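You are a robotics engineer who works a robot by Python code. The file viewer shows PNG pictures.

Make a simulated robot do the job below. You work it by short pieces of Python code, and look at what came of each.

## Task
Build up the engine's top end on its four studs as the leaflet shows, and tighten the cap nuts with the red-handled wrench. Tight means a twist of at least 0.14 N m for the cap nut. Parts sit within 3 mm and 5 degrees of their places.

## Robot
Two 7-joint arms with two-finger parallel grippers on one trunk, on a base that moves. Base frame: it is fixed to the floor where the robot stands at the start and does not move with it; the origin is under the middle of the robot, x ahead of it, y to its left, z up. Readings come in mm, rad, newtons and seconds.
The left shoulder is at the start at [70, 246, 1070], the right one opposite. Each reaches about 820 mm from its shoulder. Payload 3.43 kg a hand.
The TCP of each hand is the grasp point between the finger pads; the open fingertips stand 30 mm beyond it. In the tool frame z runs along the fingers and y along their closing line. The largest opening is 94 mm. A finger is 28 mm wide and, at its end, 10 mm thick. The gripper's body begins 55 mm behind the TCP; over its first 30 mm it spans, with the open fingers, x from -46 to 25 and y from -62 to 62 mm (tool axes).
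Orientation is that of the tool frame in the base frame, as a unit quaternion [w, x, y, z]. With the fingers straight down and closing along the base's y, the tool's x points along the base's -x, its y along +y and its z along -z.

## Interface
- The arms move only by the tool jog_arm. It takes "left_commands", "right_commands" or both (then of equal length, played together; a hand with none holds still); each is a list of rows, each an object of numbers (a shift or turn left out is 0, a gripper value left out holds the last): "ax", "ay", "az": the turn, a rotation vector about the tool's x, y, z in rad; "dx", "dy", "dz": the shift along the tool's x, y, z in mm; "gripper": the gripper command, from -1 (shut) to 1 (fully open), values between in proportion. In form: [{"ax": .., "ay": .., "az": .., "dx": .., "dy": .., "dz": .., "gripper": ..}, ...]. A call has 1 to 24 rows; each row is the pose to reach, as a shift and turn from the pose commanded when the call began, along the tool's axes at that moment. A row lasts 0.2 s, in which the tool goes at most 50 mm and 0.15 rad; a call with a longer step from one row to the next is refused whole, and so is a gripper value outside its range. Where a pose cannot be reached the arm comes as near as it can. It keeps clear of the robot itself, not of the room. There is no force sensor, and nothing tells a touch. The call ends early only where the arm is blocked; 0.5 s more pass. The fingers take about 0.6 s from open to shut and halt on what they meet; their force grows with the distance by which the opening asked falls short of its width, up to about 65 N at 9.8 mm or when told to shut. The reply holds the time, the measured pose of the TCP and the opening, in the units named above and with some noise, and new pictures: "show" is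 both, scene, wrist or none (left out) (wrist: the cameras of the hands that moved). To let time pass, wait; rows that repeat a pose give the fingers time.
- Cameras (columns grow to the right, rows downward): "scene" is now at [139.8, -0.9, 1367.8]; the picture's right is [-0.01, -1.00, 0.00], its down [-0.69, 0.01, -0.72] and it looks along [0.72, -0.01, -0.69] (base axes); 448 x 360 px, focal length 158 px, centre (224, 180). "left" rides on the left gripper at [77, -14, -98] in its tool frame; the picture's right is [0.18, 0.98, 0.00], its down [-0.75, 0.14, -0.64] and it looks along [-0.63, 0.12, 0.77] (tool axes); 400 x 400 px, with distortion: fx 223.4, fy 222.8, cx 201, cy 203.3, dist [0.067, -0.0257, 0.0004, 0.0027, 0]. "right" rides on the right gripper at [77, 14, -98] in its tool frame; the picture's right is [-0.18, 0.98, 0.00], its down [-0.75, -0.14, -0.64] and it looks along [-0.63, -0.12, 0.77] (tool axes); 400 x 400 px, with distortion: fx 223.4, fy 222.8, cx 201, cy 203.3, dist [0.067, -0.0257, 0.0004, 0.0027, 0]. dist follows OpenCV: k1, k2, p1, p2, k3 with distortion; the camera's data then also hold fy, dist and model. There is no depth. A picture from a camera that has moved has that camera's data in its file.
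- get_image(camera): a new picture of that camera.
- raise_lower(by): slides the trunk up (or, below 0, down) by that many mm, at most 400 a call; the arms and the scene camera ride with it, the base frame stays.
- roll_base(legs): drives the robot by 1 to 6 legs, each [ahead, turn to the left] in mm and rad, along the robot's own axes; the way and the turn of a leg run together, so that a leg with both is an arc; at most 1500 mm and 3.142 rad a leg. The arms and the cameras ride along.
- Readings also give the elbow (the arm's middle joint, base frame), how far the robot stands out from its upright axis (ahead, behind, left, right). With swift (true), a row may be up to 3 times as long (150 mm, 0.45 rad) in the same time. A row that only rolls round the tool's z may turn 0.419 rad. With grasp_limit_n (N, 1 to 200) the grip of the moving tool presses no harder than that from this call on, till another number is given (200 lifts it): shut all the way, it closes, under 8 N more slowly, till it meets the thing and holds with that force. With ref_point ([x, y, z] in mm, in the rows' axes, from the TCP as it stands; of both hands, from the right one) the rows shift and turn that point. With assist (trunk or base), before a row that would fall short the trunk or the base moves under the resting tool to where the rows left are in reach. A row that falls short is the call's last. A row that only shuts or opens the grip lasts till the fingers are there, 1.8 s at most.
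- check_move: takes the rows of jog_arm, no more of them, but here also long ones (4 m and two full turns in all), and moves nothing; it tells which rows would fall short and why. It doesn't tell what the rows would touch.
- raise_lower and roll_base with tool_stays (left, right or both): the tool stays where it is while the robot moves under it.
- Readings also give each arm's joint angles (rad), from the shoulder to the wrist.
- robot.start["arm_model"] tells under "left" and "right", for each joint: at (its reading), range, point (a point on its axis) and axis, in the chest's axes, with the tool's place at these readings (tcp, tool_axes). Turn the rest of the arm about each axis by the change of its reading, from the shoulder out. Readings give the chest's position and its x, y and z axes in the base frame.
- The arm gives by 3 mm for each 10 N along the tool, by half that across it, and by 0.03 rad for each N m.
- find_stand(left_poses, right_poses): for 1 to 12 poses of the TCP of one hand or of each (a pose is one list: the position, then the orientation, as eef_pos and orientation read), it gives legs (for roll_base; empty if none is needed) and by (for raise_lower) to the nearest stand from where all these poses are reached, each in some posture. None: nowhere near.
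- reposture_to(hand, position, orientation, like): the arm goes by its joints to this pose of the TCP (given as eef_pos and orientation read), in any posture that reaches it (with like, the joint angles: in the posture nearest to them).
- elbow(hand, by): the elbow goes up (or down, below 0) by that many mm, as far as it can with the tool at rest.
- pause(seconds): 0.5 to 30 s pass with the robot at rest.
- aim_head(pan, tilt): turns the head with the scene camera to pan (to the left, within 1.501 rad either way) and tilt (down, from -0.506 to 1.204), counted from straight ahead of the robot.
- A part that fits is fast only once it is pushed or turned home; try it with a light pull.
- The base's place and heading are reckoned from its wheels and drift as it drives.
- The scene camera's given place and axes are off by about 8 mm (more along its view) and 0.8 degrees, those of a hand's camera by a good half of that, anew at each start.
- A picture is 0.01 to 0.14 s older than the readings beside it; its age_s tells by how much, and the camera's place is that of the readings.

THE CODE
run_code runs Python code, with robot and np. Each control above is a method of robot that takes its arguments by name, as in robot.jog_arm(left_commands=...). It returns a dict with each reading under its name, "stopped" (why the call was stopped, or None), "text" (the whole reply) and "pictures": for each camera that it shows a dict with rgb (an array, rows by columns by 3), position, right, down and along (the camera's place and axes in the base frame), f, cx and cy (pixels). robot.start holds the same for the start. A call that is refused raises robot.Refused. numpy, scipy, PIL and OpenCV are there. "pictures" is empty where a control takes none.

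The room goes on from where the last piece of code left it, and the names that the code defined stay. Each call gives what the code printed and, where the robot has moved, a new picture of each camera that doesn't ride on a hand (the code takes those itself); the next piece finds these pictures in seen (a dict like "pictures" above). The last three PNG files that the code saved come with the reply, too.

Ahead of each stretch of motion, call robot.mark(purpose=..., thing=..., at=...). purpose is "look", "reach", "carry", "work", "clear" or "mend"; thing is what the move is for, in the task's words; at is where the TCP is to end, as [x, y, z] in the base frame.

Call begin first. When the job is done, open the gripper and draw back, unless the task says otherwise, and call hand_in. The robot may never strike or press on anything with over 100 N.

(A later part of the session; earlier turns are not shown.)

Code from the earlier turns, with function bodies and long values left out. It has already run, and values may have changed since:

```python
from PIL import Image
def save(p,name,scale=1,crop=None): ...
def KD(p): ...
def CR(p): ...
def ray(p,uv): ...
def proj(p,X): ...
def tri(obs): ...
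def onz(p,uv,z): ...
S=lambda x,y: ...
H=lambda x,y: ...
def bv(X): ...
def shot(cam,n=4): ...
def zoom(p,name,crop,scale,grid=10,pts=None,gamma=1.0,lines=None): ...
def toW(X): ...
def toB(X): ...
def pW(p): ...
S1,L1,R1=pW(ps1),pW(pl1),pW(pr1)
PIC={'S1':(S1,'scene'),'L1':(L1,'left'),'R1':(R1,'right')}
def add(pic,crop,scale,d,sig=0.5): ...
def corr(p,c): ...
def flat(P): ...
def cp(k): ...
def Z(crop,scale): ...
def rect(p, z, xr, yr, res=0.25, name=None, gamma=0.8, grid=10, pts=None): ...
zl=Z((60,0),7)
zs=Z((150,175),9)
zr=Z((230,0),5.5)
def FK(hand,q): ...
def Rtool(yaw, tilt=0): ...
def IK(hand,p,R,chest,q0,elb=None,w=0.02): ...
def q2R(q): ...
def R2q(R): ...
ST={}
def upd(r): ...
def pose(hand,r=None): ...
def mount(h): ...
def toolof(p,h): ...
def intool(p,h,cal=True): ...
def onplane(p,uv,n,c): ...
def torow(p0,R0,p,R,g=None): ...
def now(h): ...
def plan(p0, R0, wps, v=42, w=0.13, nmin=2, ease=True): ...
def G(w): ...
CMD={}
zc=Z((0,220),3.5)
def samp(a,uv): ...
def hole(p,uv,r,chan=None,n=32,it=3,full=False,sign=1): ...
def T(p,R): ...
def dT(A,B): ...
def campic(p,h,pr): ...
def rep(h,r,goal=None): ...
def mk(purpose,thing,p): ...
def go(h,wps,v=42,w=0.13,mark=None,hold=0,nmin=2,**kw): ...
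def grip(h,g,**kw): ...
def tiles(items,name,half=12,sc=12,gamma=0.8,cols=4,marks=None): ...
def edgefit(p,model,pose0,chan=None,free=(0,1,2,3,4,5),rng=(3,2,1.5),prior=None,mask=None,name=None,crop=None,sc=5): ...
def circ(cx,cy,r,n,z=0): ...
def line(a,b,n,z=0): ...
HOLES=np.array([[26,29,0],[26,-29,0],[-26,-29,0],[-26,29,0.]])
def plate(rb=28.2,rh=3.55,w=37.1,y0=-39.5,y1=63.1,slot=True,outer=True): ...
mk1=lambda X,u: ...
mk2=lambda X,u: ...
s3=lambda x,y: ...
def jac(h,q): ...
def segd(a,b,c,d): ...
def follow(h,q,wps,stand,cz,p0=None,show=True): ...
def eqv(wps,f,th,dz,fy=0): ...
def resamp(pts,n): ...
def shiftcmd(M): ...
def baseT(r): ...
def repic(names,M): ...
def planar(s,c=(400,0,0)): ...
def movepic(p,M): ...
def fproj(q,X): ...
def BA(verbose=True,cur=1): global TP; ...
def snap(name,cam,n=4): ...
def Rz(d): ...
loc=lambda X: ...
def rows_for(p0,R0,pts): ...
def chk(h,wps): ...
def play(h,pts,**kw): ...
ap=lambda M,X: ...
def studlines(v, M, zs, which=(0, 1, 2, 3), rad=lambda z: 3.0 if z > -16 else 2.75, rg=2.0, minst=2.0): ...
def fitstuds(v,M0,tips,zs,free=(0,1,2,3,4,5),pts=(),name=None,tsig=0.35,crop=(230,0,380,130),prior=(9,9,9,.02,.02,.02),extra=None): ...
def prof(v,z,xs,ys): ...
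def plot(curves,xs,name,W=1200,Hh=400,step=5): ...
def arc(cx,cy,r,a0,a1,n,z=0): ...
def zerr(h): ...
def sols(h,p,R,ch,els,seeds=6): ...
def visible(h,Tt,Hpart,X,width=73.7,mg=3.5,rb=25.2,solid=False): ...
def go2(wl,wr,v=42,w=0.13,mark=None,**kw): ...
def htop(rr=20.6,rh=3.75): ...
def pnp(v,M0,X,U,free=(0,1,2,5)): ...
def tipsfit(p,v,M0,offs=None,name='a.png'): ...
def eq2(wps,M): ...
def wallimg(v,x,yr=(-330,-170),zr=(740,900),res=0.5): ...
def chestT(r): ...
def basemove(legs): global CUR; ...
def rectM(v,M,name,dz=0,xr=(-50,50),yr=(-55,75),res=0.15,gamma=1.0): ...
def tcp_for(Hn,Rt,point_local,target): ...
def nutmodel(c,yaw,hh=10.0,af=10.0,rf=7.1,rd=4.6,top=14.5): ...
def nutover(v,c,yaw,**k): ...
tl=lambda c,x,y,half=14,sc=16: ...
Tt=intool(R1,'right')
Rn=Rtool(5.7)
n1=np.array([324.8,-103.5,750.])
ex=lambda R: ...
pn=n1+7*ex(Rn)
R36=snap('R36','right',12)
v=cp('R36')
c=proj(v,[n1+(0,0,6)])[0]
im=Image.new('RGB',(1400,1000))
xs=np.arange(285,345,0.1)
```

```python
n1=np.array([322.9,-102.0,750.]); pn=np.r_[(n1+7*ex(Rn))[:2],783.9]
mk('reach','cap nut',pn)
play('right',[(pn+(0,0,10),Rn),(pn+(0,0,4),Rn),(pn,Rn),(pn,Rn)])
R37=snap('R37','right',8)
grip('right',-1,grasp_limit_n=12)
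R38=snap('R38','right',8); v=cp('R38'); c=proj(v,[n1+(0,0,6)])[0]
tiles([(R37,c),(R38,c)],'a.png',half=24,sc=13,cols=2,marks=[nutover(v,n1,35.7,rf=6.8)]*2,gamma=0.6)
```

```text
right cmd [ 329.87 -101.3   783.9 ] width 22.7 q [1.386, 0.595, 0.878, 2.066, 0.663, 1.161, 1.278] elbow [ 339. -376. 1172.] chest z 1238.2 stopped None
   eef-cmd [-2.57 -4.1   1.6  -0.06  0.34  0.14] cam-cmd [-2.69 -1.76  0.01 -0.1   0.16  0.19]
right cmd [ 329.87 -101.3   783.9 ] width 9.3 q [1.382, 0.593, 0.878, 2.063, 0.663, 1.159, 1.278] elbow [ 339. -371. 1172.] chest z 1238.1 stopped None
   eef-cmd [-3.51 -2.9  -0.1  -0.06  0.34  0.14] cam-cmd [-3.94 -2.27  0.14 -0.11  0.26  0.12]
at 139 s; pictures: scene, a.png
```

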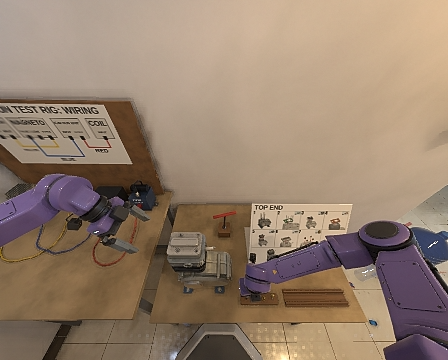

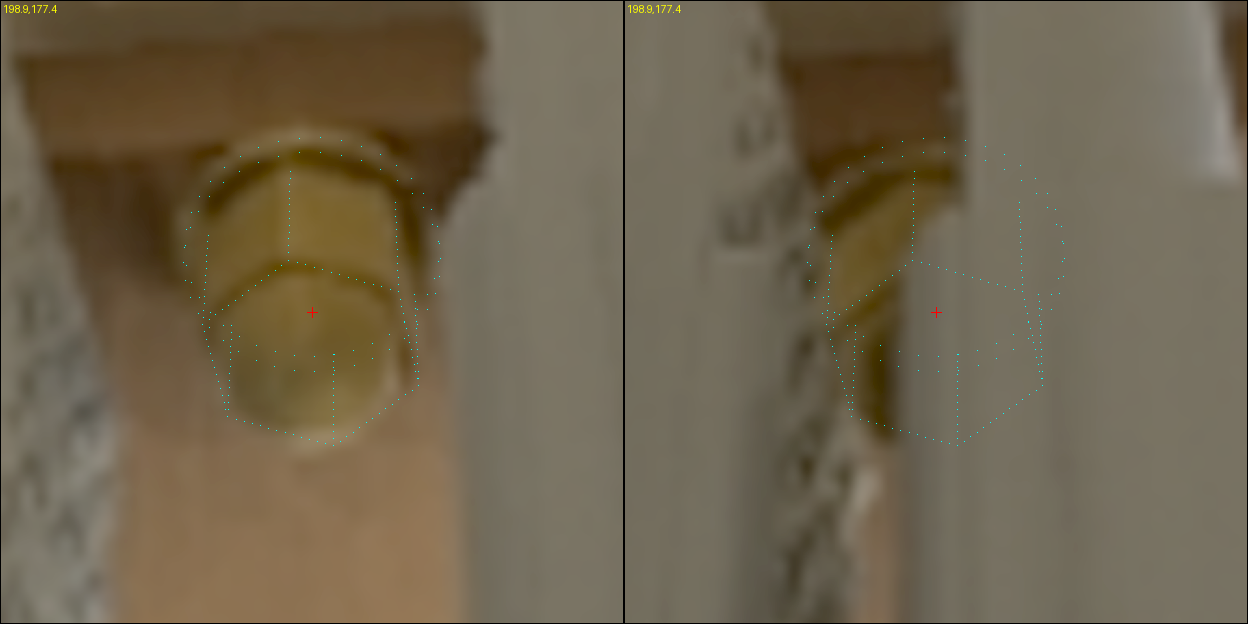

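```python
HN=np.array([-6.55,0,33.9]); Rn0=Rtool(0)
SC=np.array([412.5,117,1033.]); 
wp=[((332,-104,880),Rn),((372,-50,1075),Rn0),((425,70,1098),Rn0),(SC+HOLES[0]+(0,0,20)-Rn0@HN,Rn0)]
go('right',wp,v=42,mark=('carry','cap nut'))
R39=snap('R39','right',10); L30=snap('L30','left',8); v=cp('R39')
zoom(R39,'r.png',(100,80,340,250),5,gamma=0.8,pts=proj(v,SC+HOLES))
zoom(L30,'l.png',(120,150,280,260),7,gamma=0.8)
```

```text
right cmd [ 445.05  146.   1086.9 ] width 9.3 q [1.88, -0.086, 1.375, 1.414, 1.407, 1.696, 0.908] elbow [ 368. -178. 1319.] chest z 1238.1 stopped None
   eef-cmd [-2.04 -0.21 -1.8  -0.07  0.57  0.31] cam-cmd [-2.39  0.1  -1.93 -0.12  0.44  0.42]
at 142 s; pictures: scene, r.png, l.png
```

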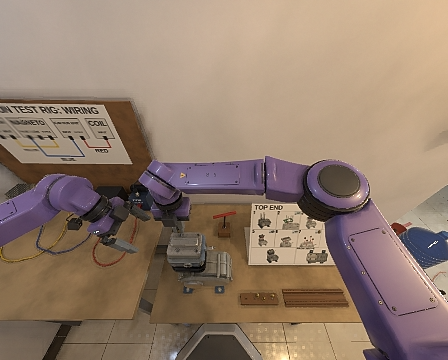

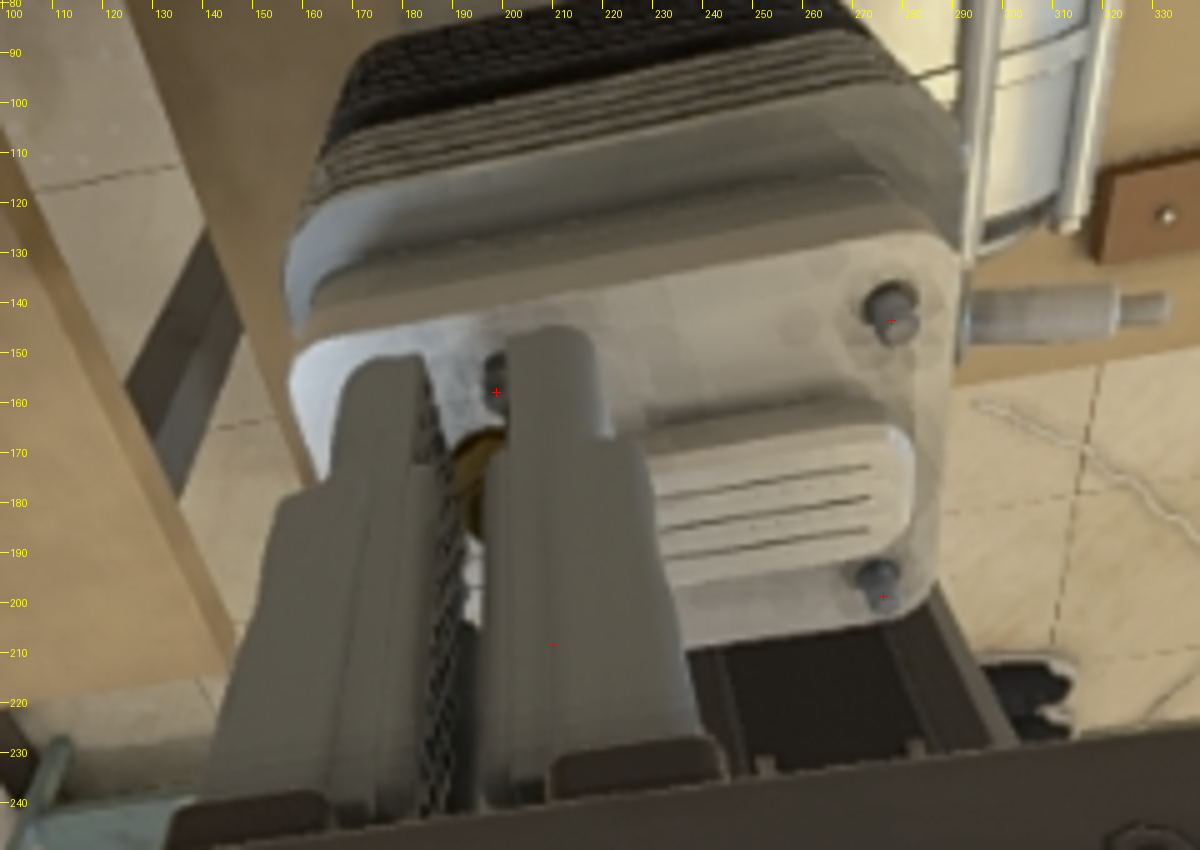

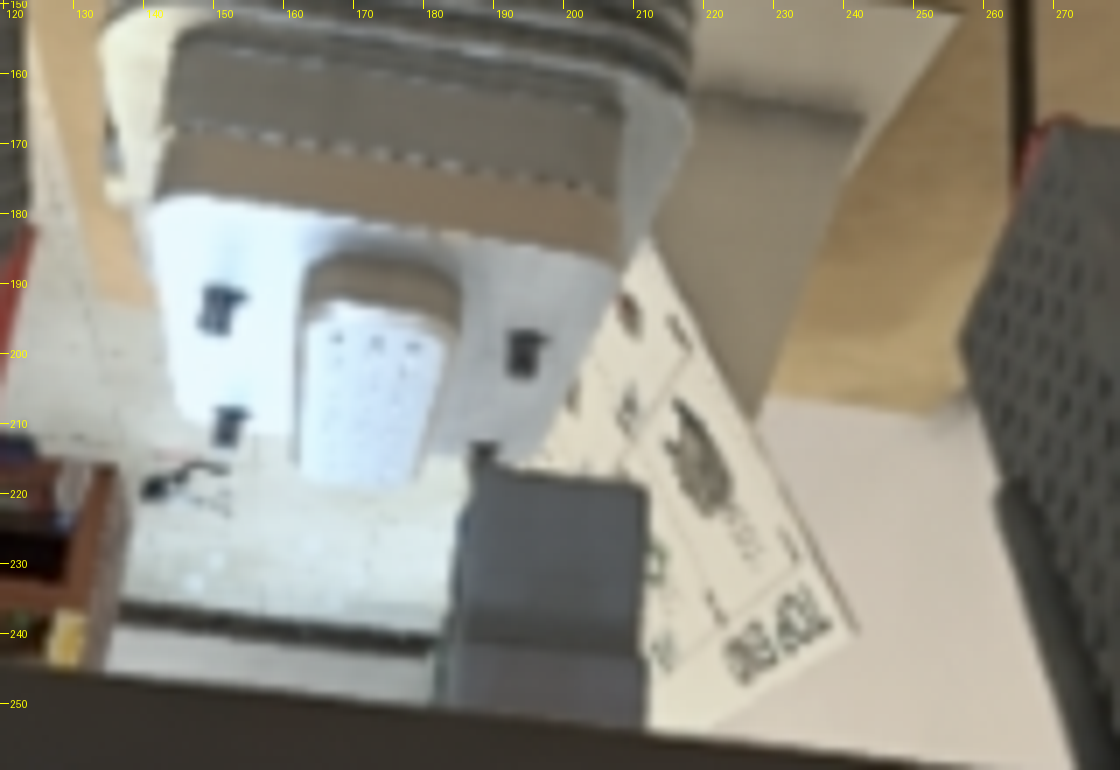

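```python
z39=Z((100,80),5)
tp={0:z39(503,397),1:z39(897,327),2:z39(881,603)}
tiles([(R39,u) for u in tp.values()]+[(R39,proj(v,[CMD['right'][0]+Rn0@HN+(0,0,6)])[0])],'a.png',half=12,sc=14,gamma=0.8)
cvm=[line((37.1,-28),(37.1,52),30),line((-26,-39.5),(26,-39.5),20),line((-37.1,-28),(-37.1,-3),8),line((5,63.1),(26,63.1),8),arc(26.1,-28.5,11,-90,0,8),arc(26.1,52.1,11,0,90,8)]
MCv=edgefit(v,cvm,T((411.5,116,1026),Rz(-.6)),free=(0,1,2,5),rng=(3,2,1.5,1),name='b.png',sc=6)
```

```text
edgefit n [76] med res px 0.1 pos [ 411.54  116.37 1026.11] rot [ 0.    0.   -0.44]
at 142 s; pictures: a.png, b.png
```

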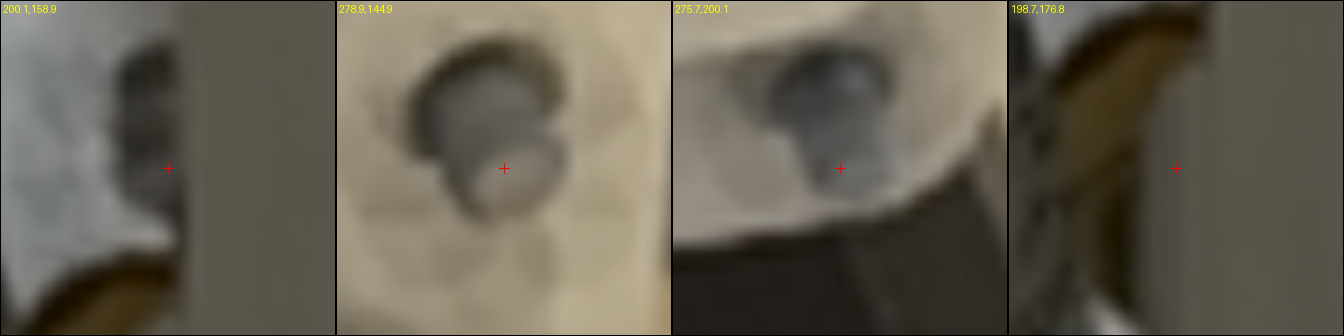

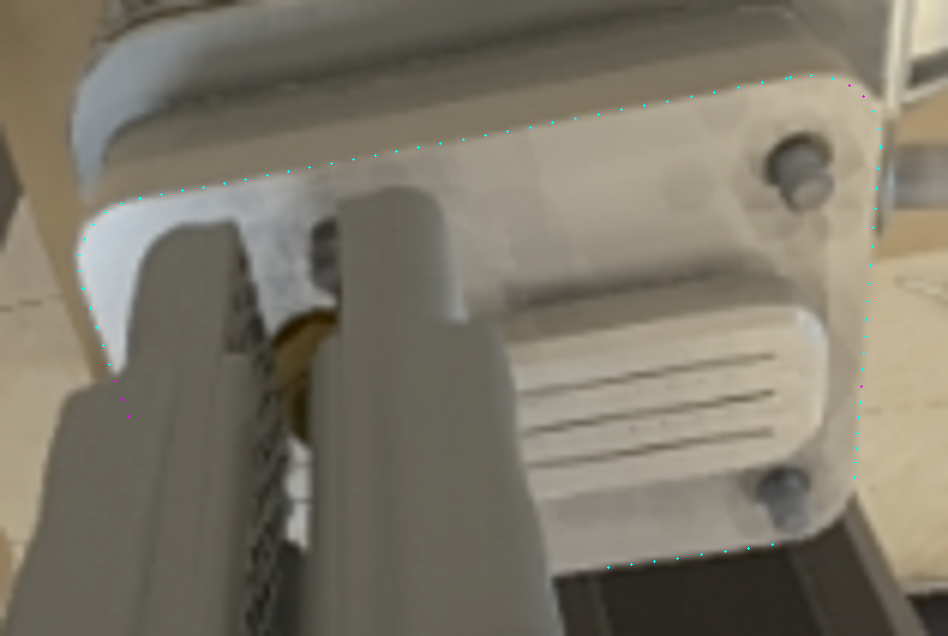

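```python
tips39={0:np.array((200.1,159.7,0.6)),1:np.array((279.5,145.6)),2:np.array((276.4,200.6,0.6))}
MS39=pnp(v,T((411.3,116.4,1034),Rz(-.44)),HOLES[:3],[u[:2] for u in tips39.values()],free=(0,1))
MS39b=pnp(v,T((411.3,116.4,1034),Rz(-.44)),HOLES[:3],[u[:2] for u in tips39.values()],free=(0,1,2))
print('stud BL',ap(MS39,HOLES[0]),'nut',CMD['right'][0]+Rn0@HN)
vl=cp('L30'); zl30=Z((120,150),7)
tipL={0:zl30(522,372),2:zl30(227,440),3:zl30(214,328)}
ML30=pnp(vl,T((411,116,1033),Rz(-.4)),HOLES[[0,2,3]],list(tipL.values()),free=(0,2))
sb=ap(ML30,HOLES[0]); print('left: stud',sb)
yf=sb[1]+1+14.65
print('finger edges at',[onplane(vl,zl30(*u),(0,1,0),yf).round(1) for u in((455,540),(648,560),(470,472),(640,487))])
tiles([(L30,zl30(522,372)),(L30,zl30(465,490)),(L30,zl30(640,495))],'a.png',half=12,sc=16,gamma=0.8,cols=3)
```

```text
pnp [ 411.37  116.46 1034.  ] [ 0.    0.   -0.44] res [-0.  -0.1 -0.4  0.1  0.5 -0. ]
pnp [ 411.37  116.46 1034.01] [ 0.    0.   -0.44] res [-0.  -0.1 -0.4  0.1  0.5 -0. ]
stud BL [ 437.59  145.26 1034.  ] nut [ 438.5  146.  1053. ]
pnp [ 410.84  116.   1033.85] [ 0.   0.  -0.4] res [ 0.3 -0.1 -0.4  0.2  0.1 -0. ]
left: stud [ 437.04  144.82 1033.85]
finger edges at [array([ 427.3,  160.5, 1069.4]), array([ 457.3,  160.5, 1068.8]), array([ 428.5,  160.5, 1058.3]), array([ 455.3,  160.5, 1057.2])]
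at 142 s; pictures: a.png
```

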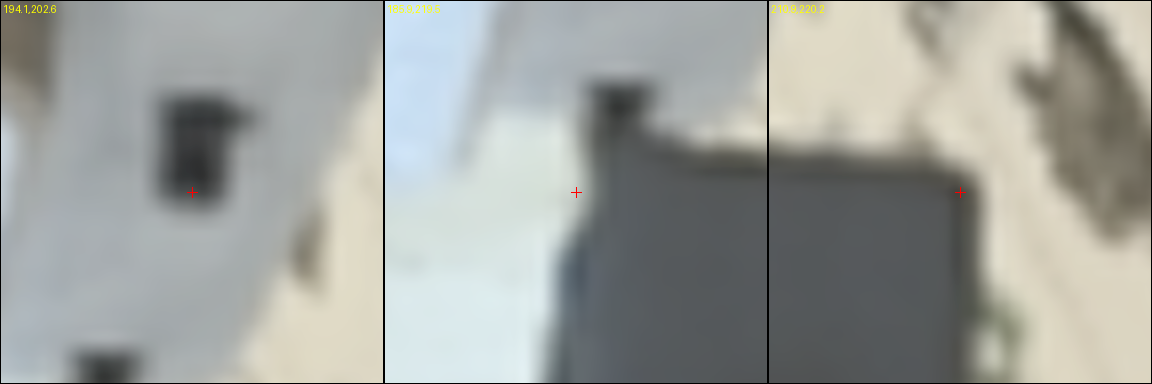

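```python
import inspect
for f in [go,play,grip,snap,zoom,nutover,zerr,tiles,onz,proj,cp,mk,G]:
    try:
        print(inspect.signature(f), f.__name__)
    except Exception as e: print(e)
print(CMD['right'][0], CMD['left'][0])
snap('R40','right',4); snap('L31','left',4)
print(zerr('right'))
```

```text
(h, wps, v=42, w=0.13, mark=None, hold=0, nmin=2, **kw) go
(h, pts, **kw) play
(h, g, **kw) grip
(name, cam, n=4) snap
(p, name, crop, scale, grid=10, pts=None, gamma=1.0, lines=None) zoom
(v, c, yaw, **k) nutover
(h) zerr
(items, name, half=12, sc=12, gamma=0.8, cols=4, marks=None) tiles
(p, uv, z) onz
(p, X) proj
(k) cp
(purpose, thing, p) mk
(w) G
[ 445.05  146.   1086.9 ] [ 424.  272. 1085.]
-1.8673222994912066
at 142 s; pictures: none, as the robot has not moved
```

```python
a=cp('R40'); b=cp('L31')
print(a.keys())
print(proj(a,np.array([437.59,145.26,1034.0])), proj(b,np.array([437.59,145.26,1034.0])))
zoom(a,'a.png',(140,120,280,260),6)
zoom(b,'b.png',(140,110,280,250),6)
print(now('right'), ST.keys())
```

```text
dict_keys(['position', 'right', 'down', 'along', 'f', 'cx', 'cy', 'fy', 'dist', 'model', 'age_s', 'rgb', 'W', 'read', 'tool'])
[[200.06 159.6 ]] [[194.86 202.54]]
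(array([ 442.66,  146.1 , 1084.97]), array([[ 1.  ,  0.01, -0.01],
       [ 0.01, -1.  , -0.  ],
       [-0.01,  0.  , -1.  ]])) dict_keys(['stopped', 'text', 't', 'left_eef_pos', 'left_orientation', 'left_width', 'left_joint angles', 'left_elbow', 'right_eef_pos', 'right_orientation', 'right_width', 'right_joint angles', 'right_elbow', 'trunk travel left (down, up)', 'robot x, y, heading', 'stands out', 'chest position', 'chest axes', 'head pan, tilt', "right joints allow a turn about the tool's z of", "left joints allow a turn about the tool's z of"])
at 142 s; pictures: a.png, b.png
```

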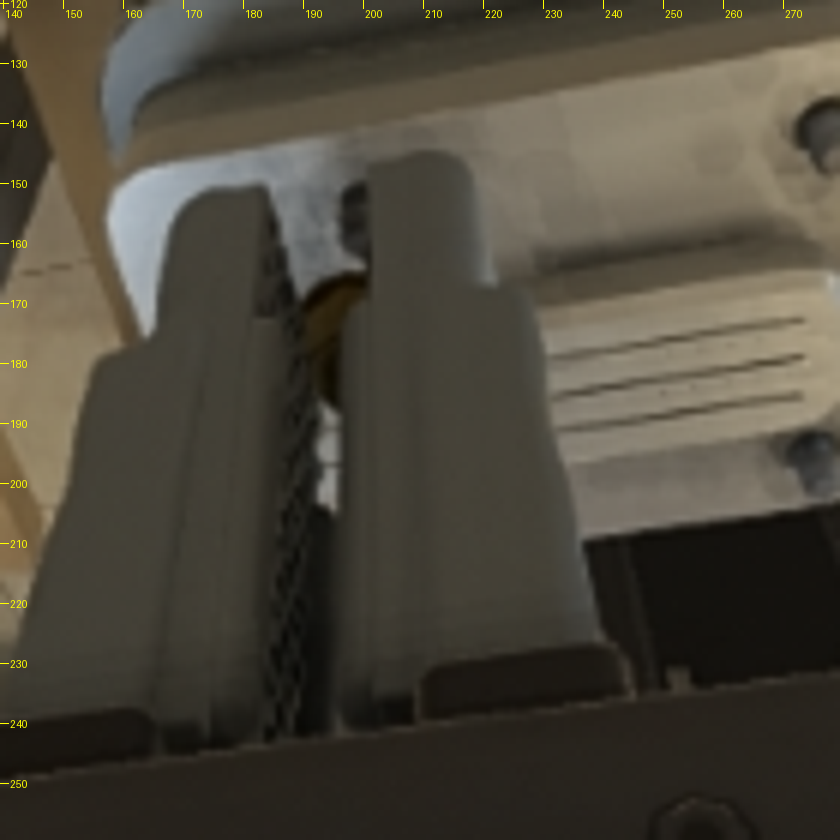

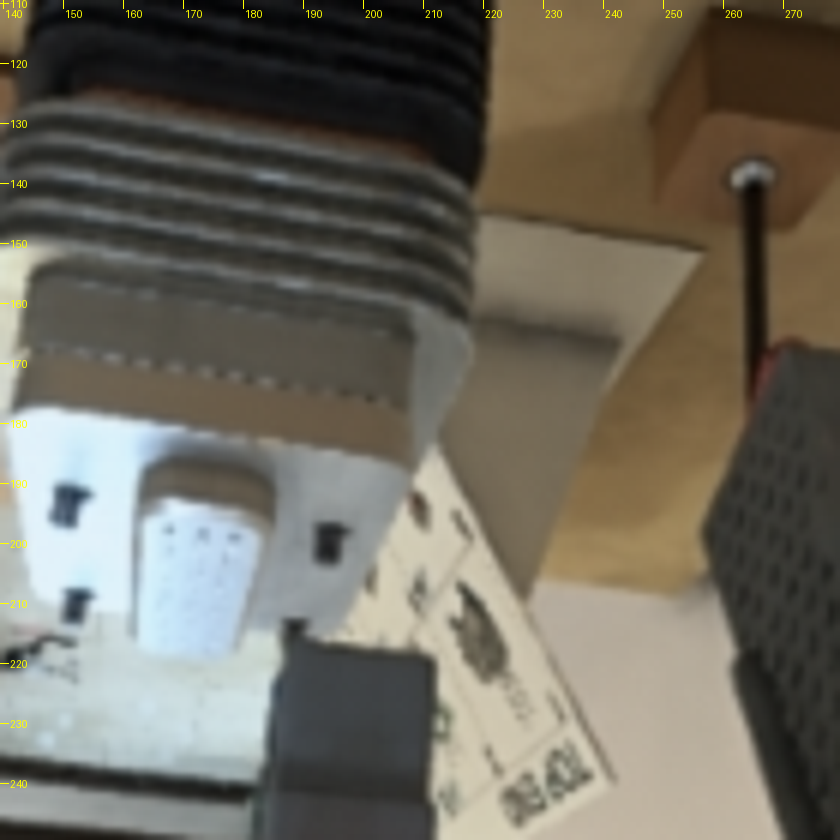

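```python
r=go('right',[(np.array([444.4,145.3,1070.4]),Rn0)],v=12,mark=('carry','cap nut'))
print(now('right')[0], zerr('right'), ST['right_width'])
snap('R41','right',4); snap('L32','left',4)
a=cp('R41'); b=cp('L32')
stud=np.array([437.59,145.26,1034.0])
nb=ap(T(*CMD['right']),np.array(HN))
print(nb)
zoom(a,'a.png',(160,140,240,220),11,pts=proj(a,stud))
zoom(b,'b.png',(160,170,240,250),11)
```

```text
right cmd [ 444.4  145.3 1070.4] width 9.3 q [1.852, -0.082, 1.36, 1.426, 1.391, 1.667, 0.927] elbow [ 372. -178. 1312.] chest z 1238.1 stopped None
   eef-cmd [-1.07  0.47 -0.4  -0.07  0.57  0.42] cam-cmd [-0.6  -0.45 -2.26 -0.18  0.36  0.47]
[ 443.8   144.85 1068.14] -1.3309503159098313 9.3
[ 437.85  145.3  1036.5 ]
at 143 s; pictures: scene, a.png, b.png
```

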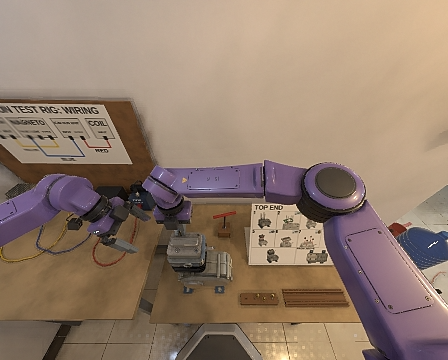

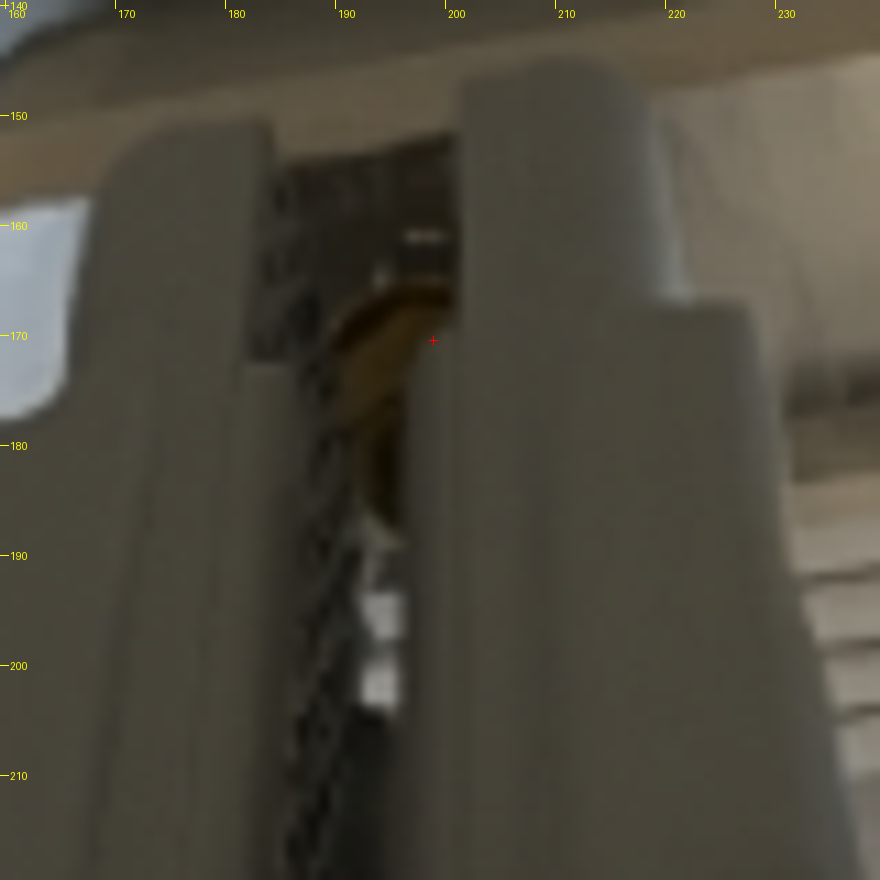

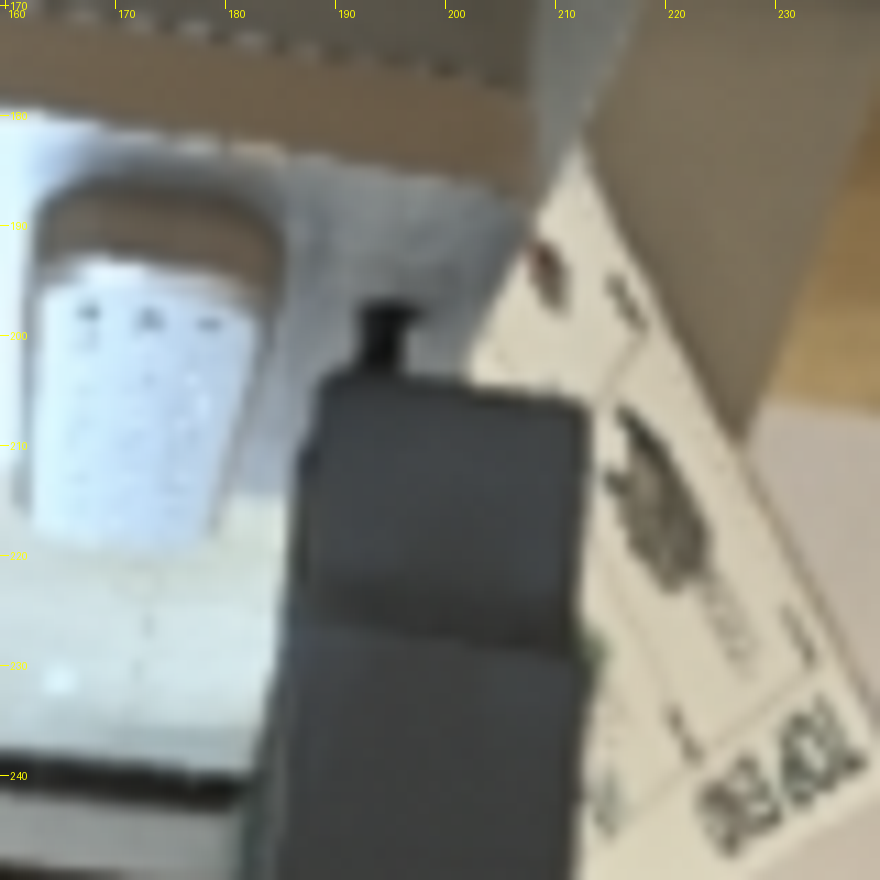

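```python
print(MCv, MS39)
zoom(a,'a.png',(130,110,330,260),5)
```

```text
[[   1.      0.01    0.    411.54]
 [  -0.01    1.      0.    116.37]
 [   0.      0.      1.   1026.11]
 [   0.      0.      0.      1.  ]] [[   1.      0.01    0.    411.37]
 [  -0.01    1.      0.    116.46]
 [   0.      0.      1.   1034.  ]
 [   0.      0.      0.      1.  ]]
at 143 s; pictures: a.png
```

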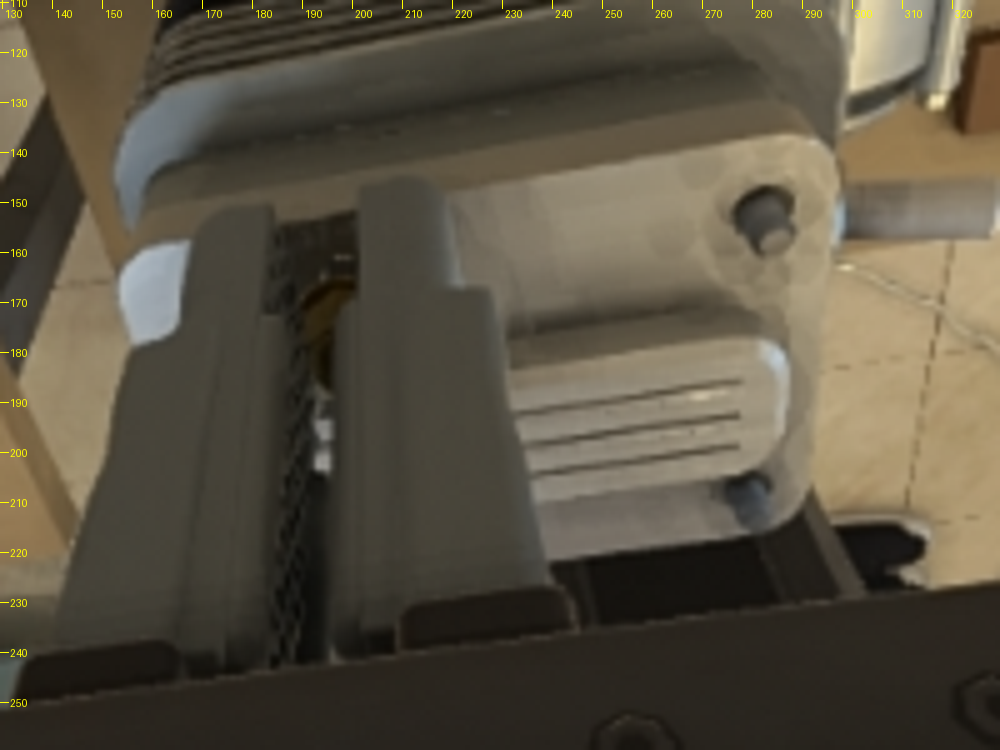

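```python
for k in ['R40','R41']:
    v=cp(k); print(k, proj(v,ap(MS39,HOLES)))
tiles([(cp('R40'),(279,146)),(cp('R41'),(284,156)),(cp('R40'),(275,198)),(cp('R41'),(279,210))],'a.png',half=10,sc=20,cols=2)
b=cp('L32')
for uv in [(188.6,204.0),(213.2,206.3)]:
    print([onplane(b,uv,[0,1,0],y).round(1) for y in (155,158,160)])
print(onplane(b,(194.1,202.6),[0,1,0],145.3), onplane(b,(194.2,199),[0,1,0],145.3))
```

```text
R40 [[200.06 159.6 ]
 [279.14 145.72]
 [276.88 200.57]
 [210.81 209.92]]
R41 [[198.91 170.49]
 [284.78 156.01]
 [281.45 212.88]
 [210.61 222.34]]
[array([ 429.6,  155. , 1040.9]), array([ 429.3,  158. , 1042.1]), array([ 429.2,  160. , 1042.9])]
[array([ 458.1,  155. , 1039.6]), array([ 457.5,  158. , 1040.8]), array([ 457.1,  160. , 1041.6])]
[ 436.68  145.3  1034.22] [ 436.38  145.3  1029.57]
at 143 s; pictures: a.png
```

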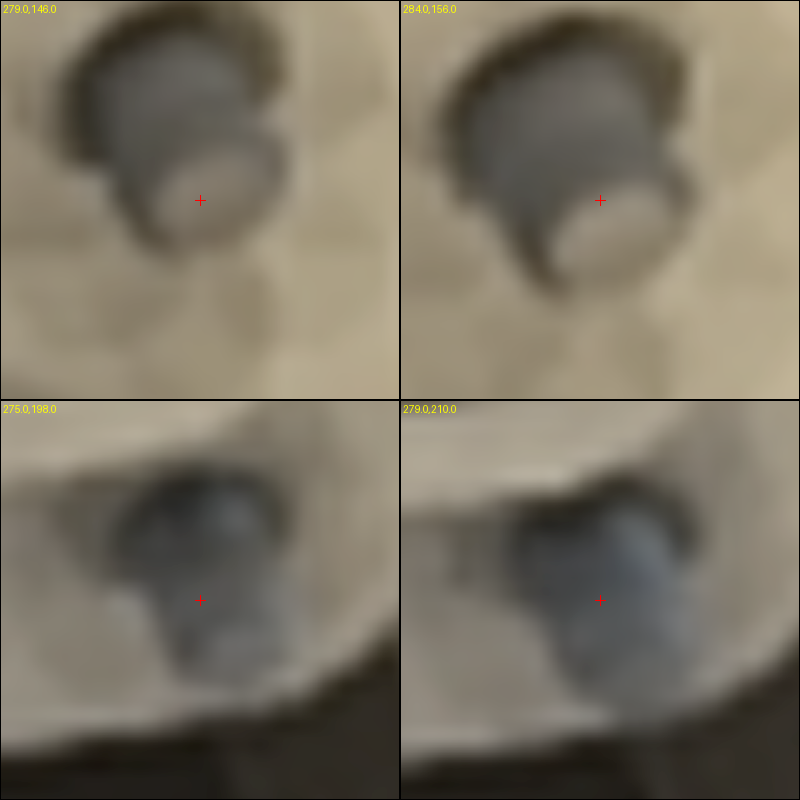

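```python
r=go('right',[(np.array([443.6,145.3,1069.0]),Rn0),(np.array([443.6,145.3,1063.5]),Rn0)],v=4,mark=('carry','cap nut'))
print(now('right')[0], zerr('right'), ST['right_width'])
snap('R42','right',4); snap('L33','left',4)
a=cp('R42'); b=cp('L33')
print(proj(a,ap(MS39,HOLES)))
zoom(a,'a.png',(160,140,300,230),7,pts=proj(a,ap(MS39,HOLES)))
zoom(b,'b.png',(160,170,240,250),11)
```

```text
right cmd [ 443.6  145.3 1063.5] width 9.3 q [1.841, -0.08, 1.356, 1.435, 1.384, 1.655, 0.942] elbow [ 377. -178. 1310.] chest z 1238.1 stopped None
   eef-cmd [-2.94 -0.03  0.3   0.05  0.47  0.31] cam-cmd [-1.36  0.08  0.11 -0.07  0.24  0.32]
[ 442.24  145.38 1063.61] 0.20348460772220278 9.3
[[198.65 174.86]
 [287.98 160.05]
 [283.99 218.05]
 [210.77 227.57]]
at 144 s; pictures: scene, a.png, b.png
```

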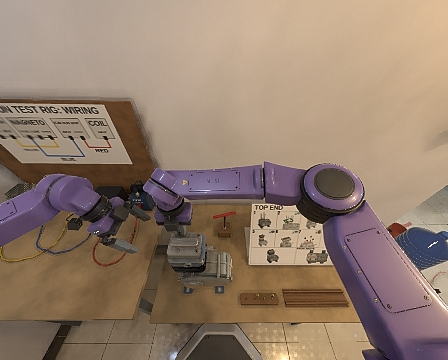

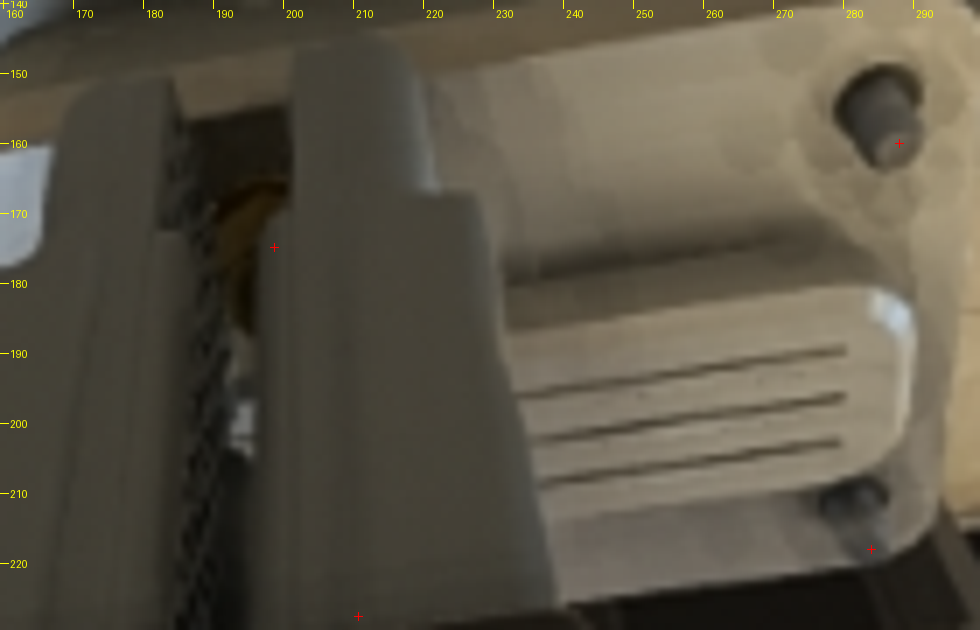

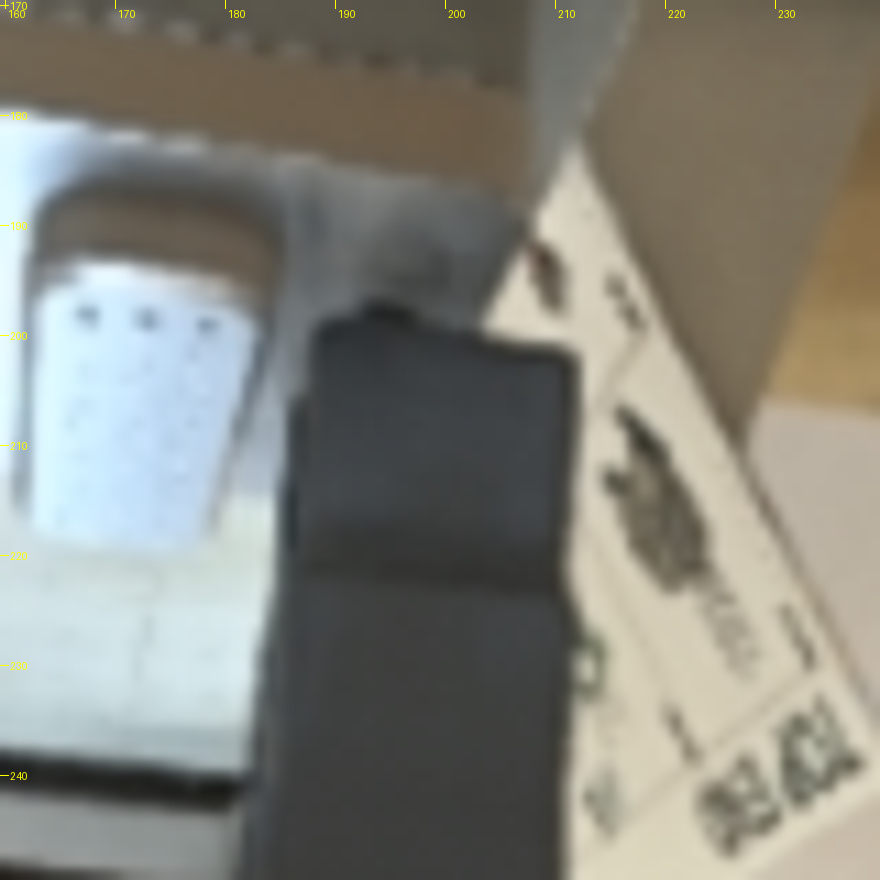

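```python
for uv in [(187.8,199.2),(212.3,201.6)]:
    print([onplane(b,uv,[0,1,0],y).round(1) for y in (160,)])
tiles([(cp('R41'),(284,156)),(cp('R42'),(287,160)),(cp('R41'),(195,176)),(cp('R42'),(195,176))],'a.png',half=16,sc=14,cols=2,gamma=0.6)
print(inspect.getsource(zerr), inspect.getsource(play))
```

```text
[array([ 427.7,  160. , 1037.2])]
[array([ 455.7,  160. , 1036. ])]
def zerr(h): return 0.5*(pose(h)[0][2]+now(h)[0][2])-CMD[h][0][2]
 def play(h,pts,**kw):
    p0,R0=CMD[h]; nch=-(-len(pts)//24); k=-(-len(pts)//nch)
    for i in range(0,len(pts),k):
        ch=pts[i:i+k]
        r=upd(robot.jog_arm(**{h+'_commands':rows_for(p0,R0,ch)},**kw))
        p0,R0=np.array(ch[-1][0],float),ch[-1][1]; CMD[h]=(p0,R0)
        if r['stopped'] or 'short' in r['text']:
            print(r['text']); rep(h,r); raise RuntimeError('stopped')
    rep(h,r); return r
at 144 s; pictures: a.png
```

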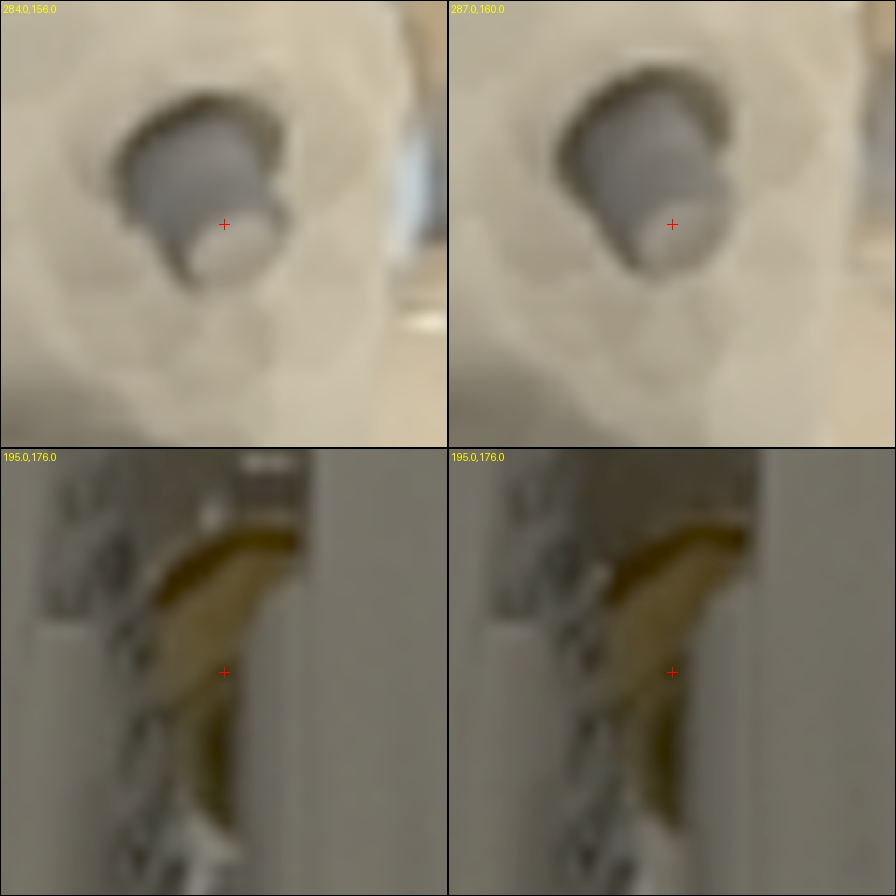

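```python
r=go('right',[(np.array([443.6,145.3,1061.0]),Rn0)],v=2,mark=('carry','cap nut'))
print(now('right')[0], zerr('right'), ST['right_width'])
snap('R43','right',4); snap('L34','left',4)
a=cp('R43'); b=cp('L34')
print(proj(a,ap(MS39,HOLES)))
tiles([(cp('R42'),(287,160)),(cp('R43'),(287,160)),(cp('R42'),(195,176)),(cp('R43'),(195,176)),(cp('L33'),(200,200)),(cp('L34'),(200,200))],'a.png',half=16,sc=11,cols=2,gamma=0.6)
```

```text
right cmd [ 443.6  145.3 1061. ] width 9.3 q [1.84, -0.08, 1.354, 1.433, 1.384, 1.653, 0.939] elbow [ 377. -178. 1310.] chest z 1237.4 stopped None
   eef-cmd [-2.94 -0.03  2.8   0.05  0.47  0.31] cam-cmd [-1.3   0.09  2.67 -0.01  0.28  0.34]
[ 442.3   145.39 1063.67] 2.733954861651 9.3
[[198.63 176.89]
 [289.17 162.  ]
 [284.94 220.27]
 [210.89 229.79]]
at 145 s; pictures: scene, a.png
```

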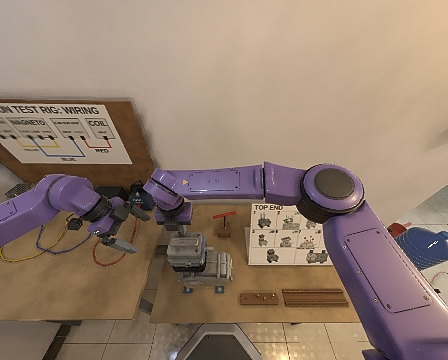

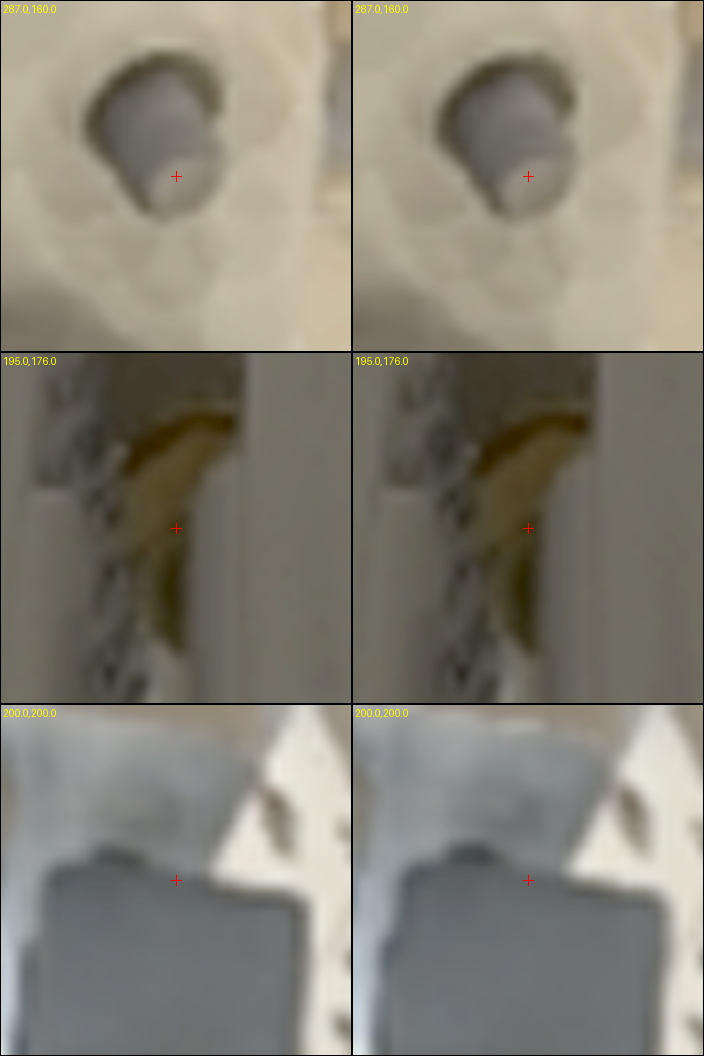

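```python
mk('clear','cap nut',np.array([443.6,145.3,1064.0]))
r=play('right',[(np.array([443.6,145.3,1063.3]),Rn0),(np.array([443.6,145.3,1063.8]),Rn0,G(19)),(np.array([443.6,145.3,1064.0]),Rn0,G(19))])
print(now('right')[0], zerr('right'), ST['right_width'])
snap('R44','right',4); snap('L35','left',4)
a=cp('R44'); b=cp('L35')
zoom(a,'a.png',(160,140,240,220),11,gamma=0.6)
zoom(b,'b.png',(160,170,240,250),11)
```

```text
right cmd [ 443.6  145.3 1064. ] width 19.1 q [1.84, -0.079, 1.354, 1.44, 1.384, 1.651, 0.944] elbow [ 370. -181. 1309.] chest z 1237.2 stopped None
   eef-cmd [-2.99 -1.39 -0.7   0.05  0.47  0.31] cam-cmd [-2.38 -0.03 -0.86  0.02  0.32  0.34]
[ 441.22  145.27 1063.14] -0.7799592035848946 19.1
at 146 s; pictures: scene, a.png, b.png
```

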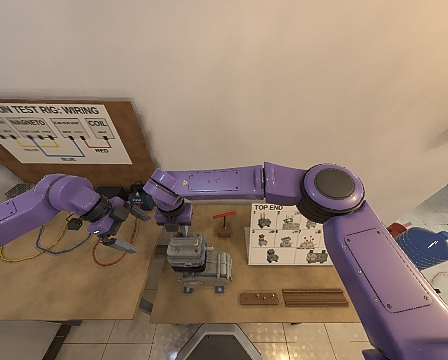

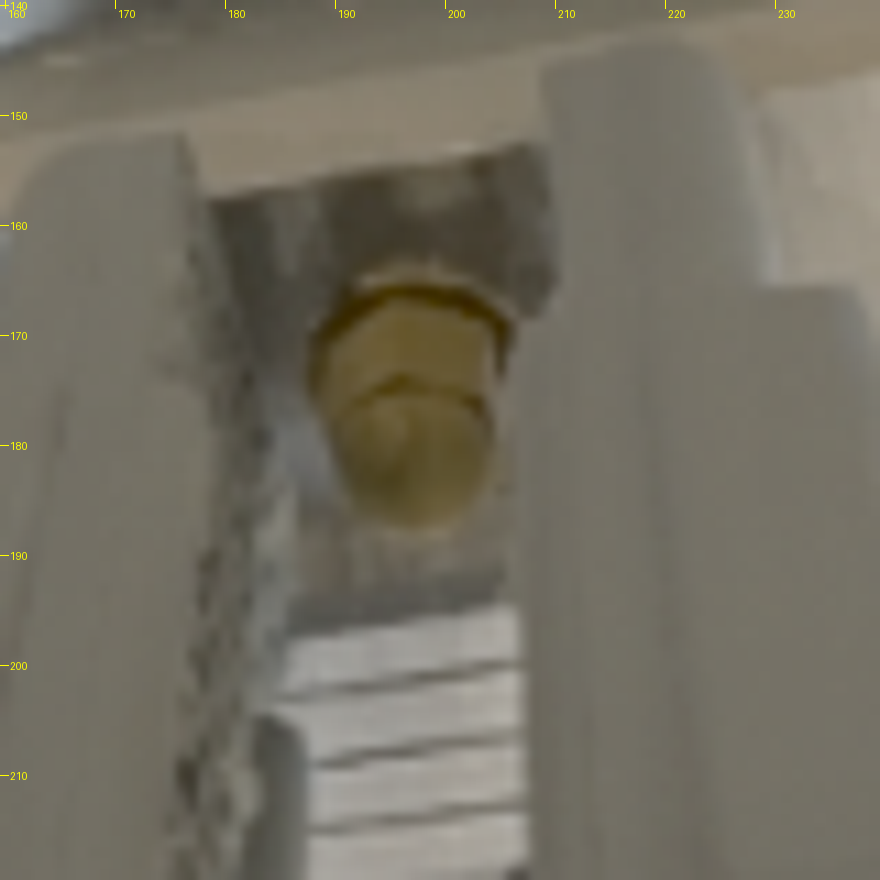

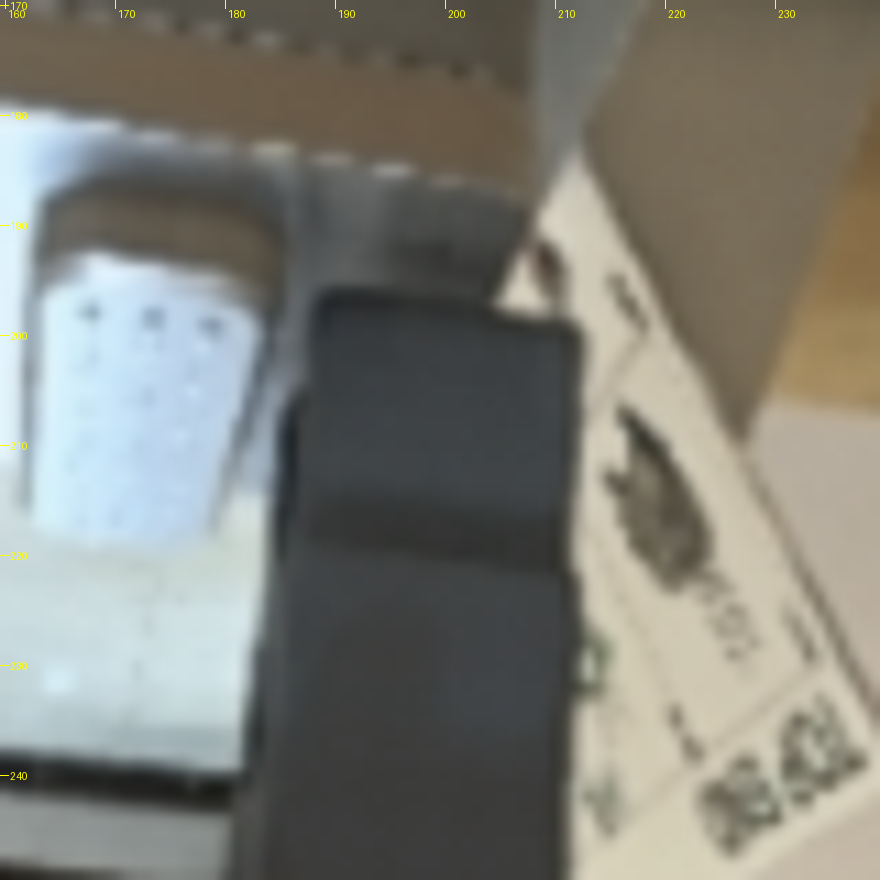

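```python
print([ (k, np.round(PIC[k]['tool'][0] if isinstance(PIC[k]['tool'],tuple) else PIC[k]['tool'],1)) for k in ['R35','R36','R37','R38'] if k in PIC])
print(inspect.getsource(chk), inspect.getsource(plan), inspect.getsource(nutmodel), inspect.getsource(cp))
```

```text
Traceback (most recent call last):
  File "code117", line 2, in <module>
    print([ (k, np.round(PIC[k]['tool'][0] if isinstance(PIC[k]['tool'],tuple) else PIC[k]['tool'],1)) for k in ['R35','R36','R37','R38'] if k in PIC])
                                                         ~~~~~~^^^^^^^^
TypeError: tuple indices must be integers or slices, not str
at 146 s; pictures: none, as the robot has not moved
```

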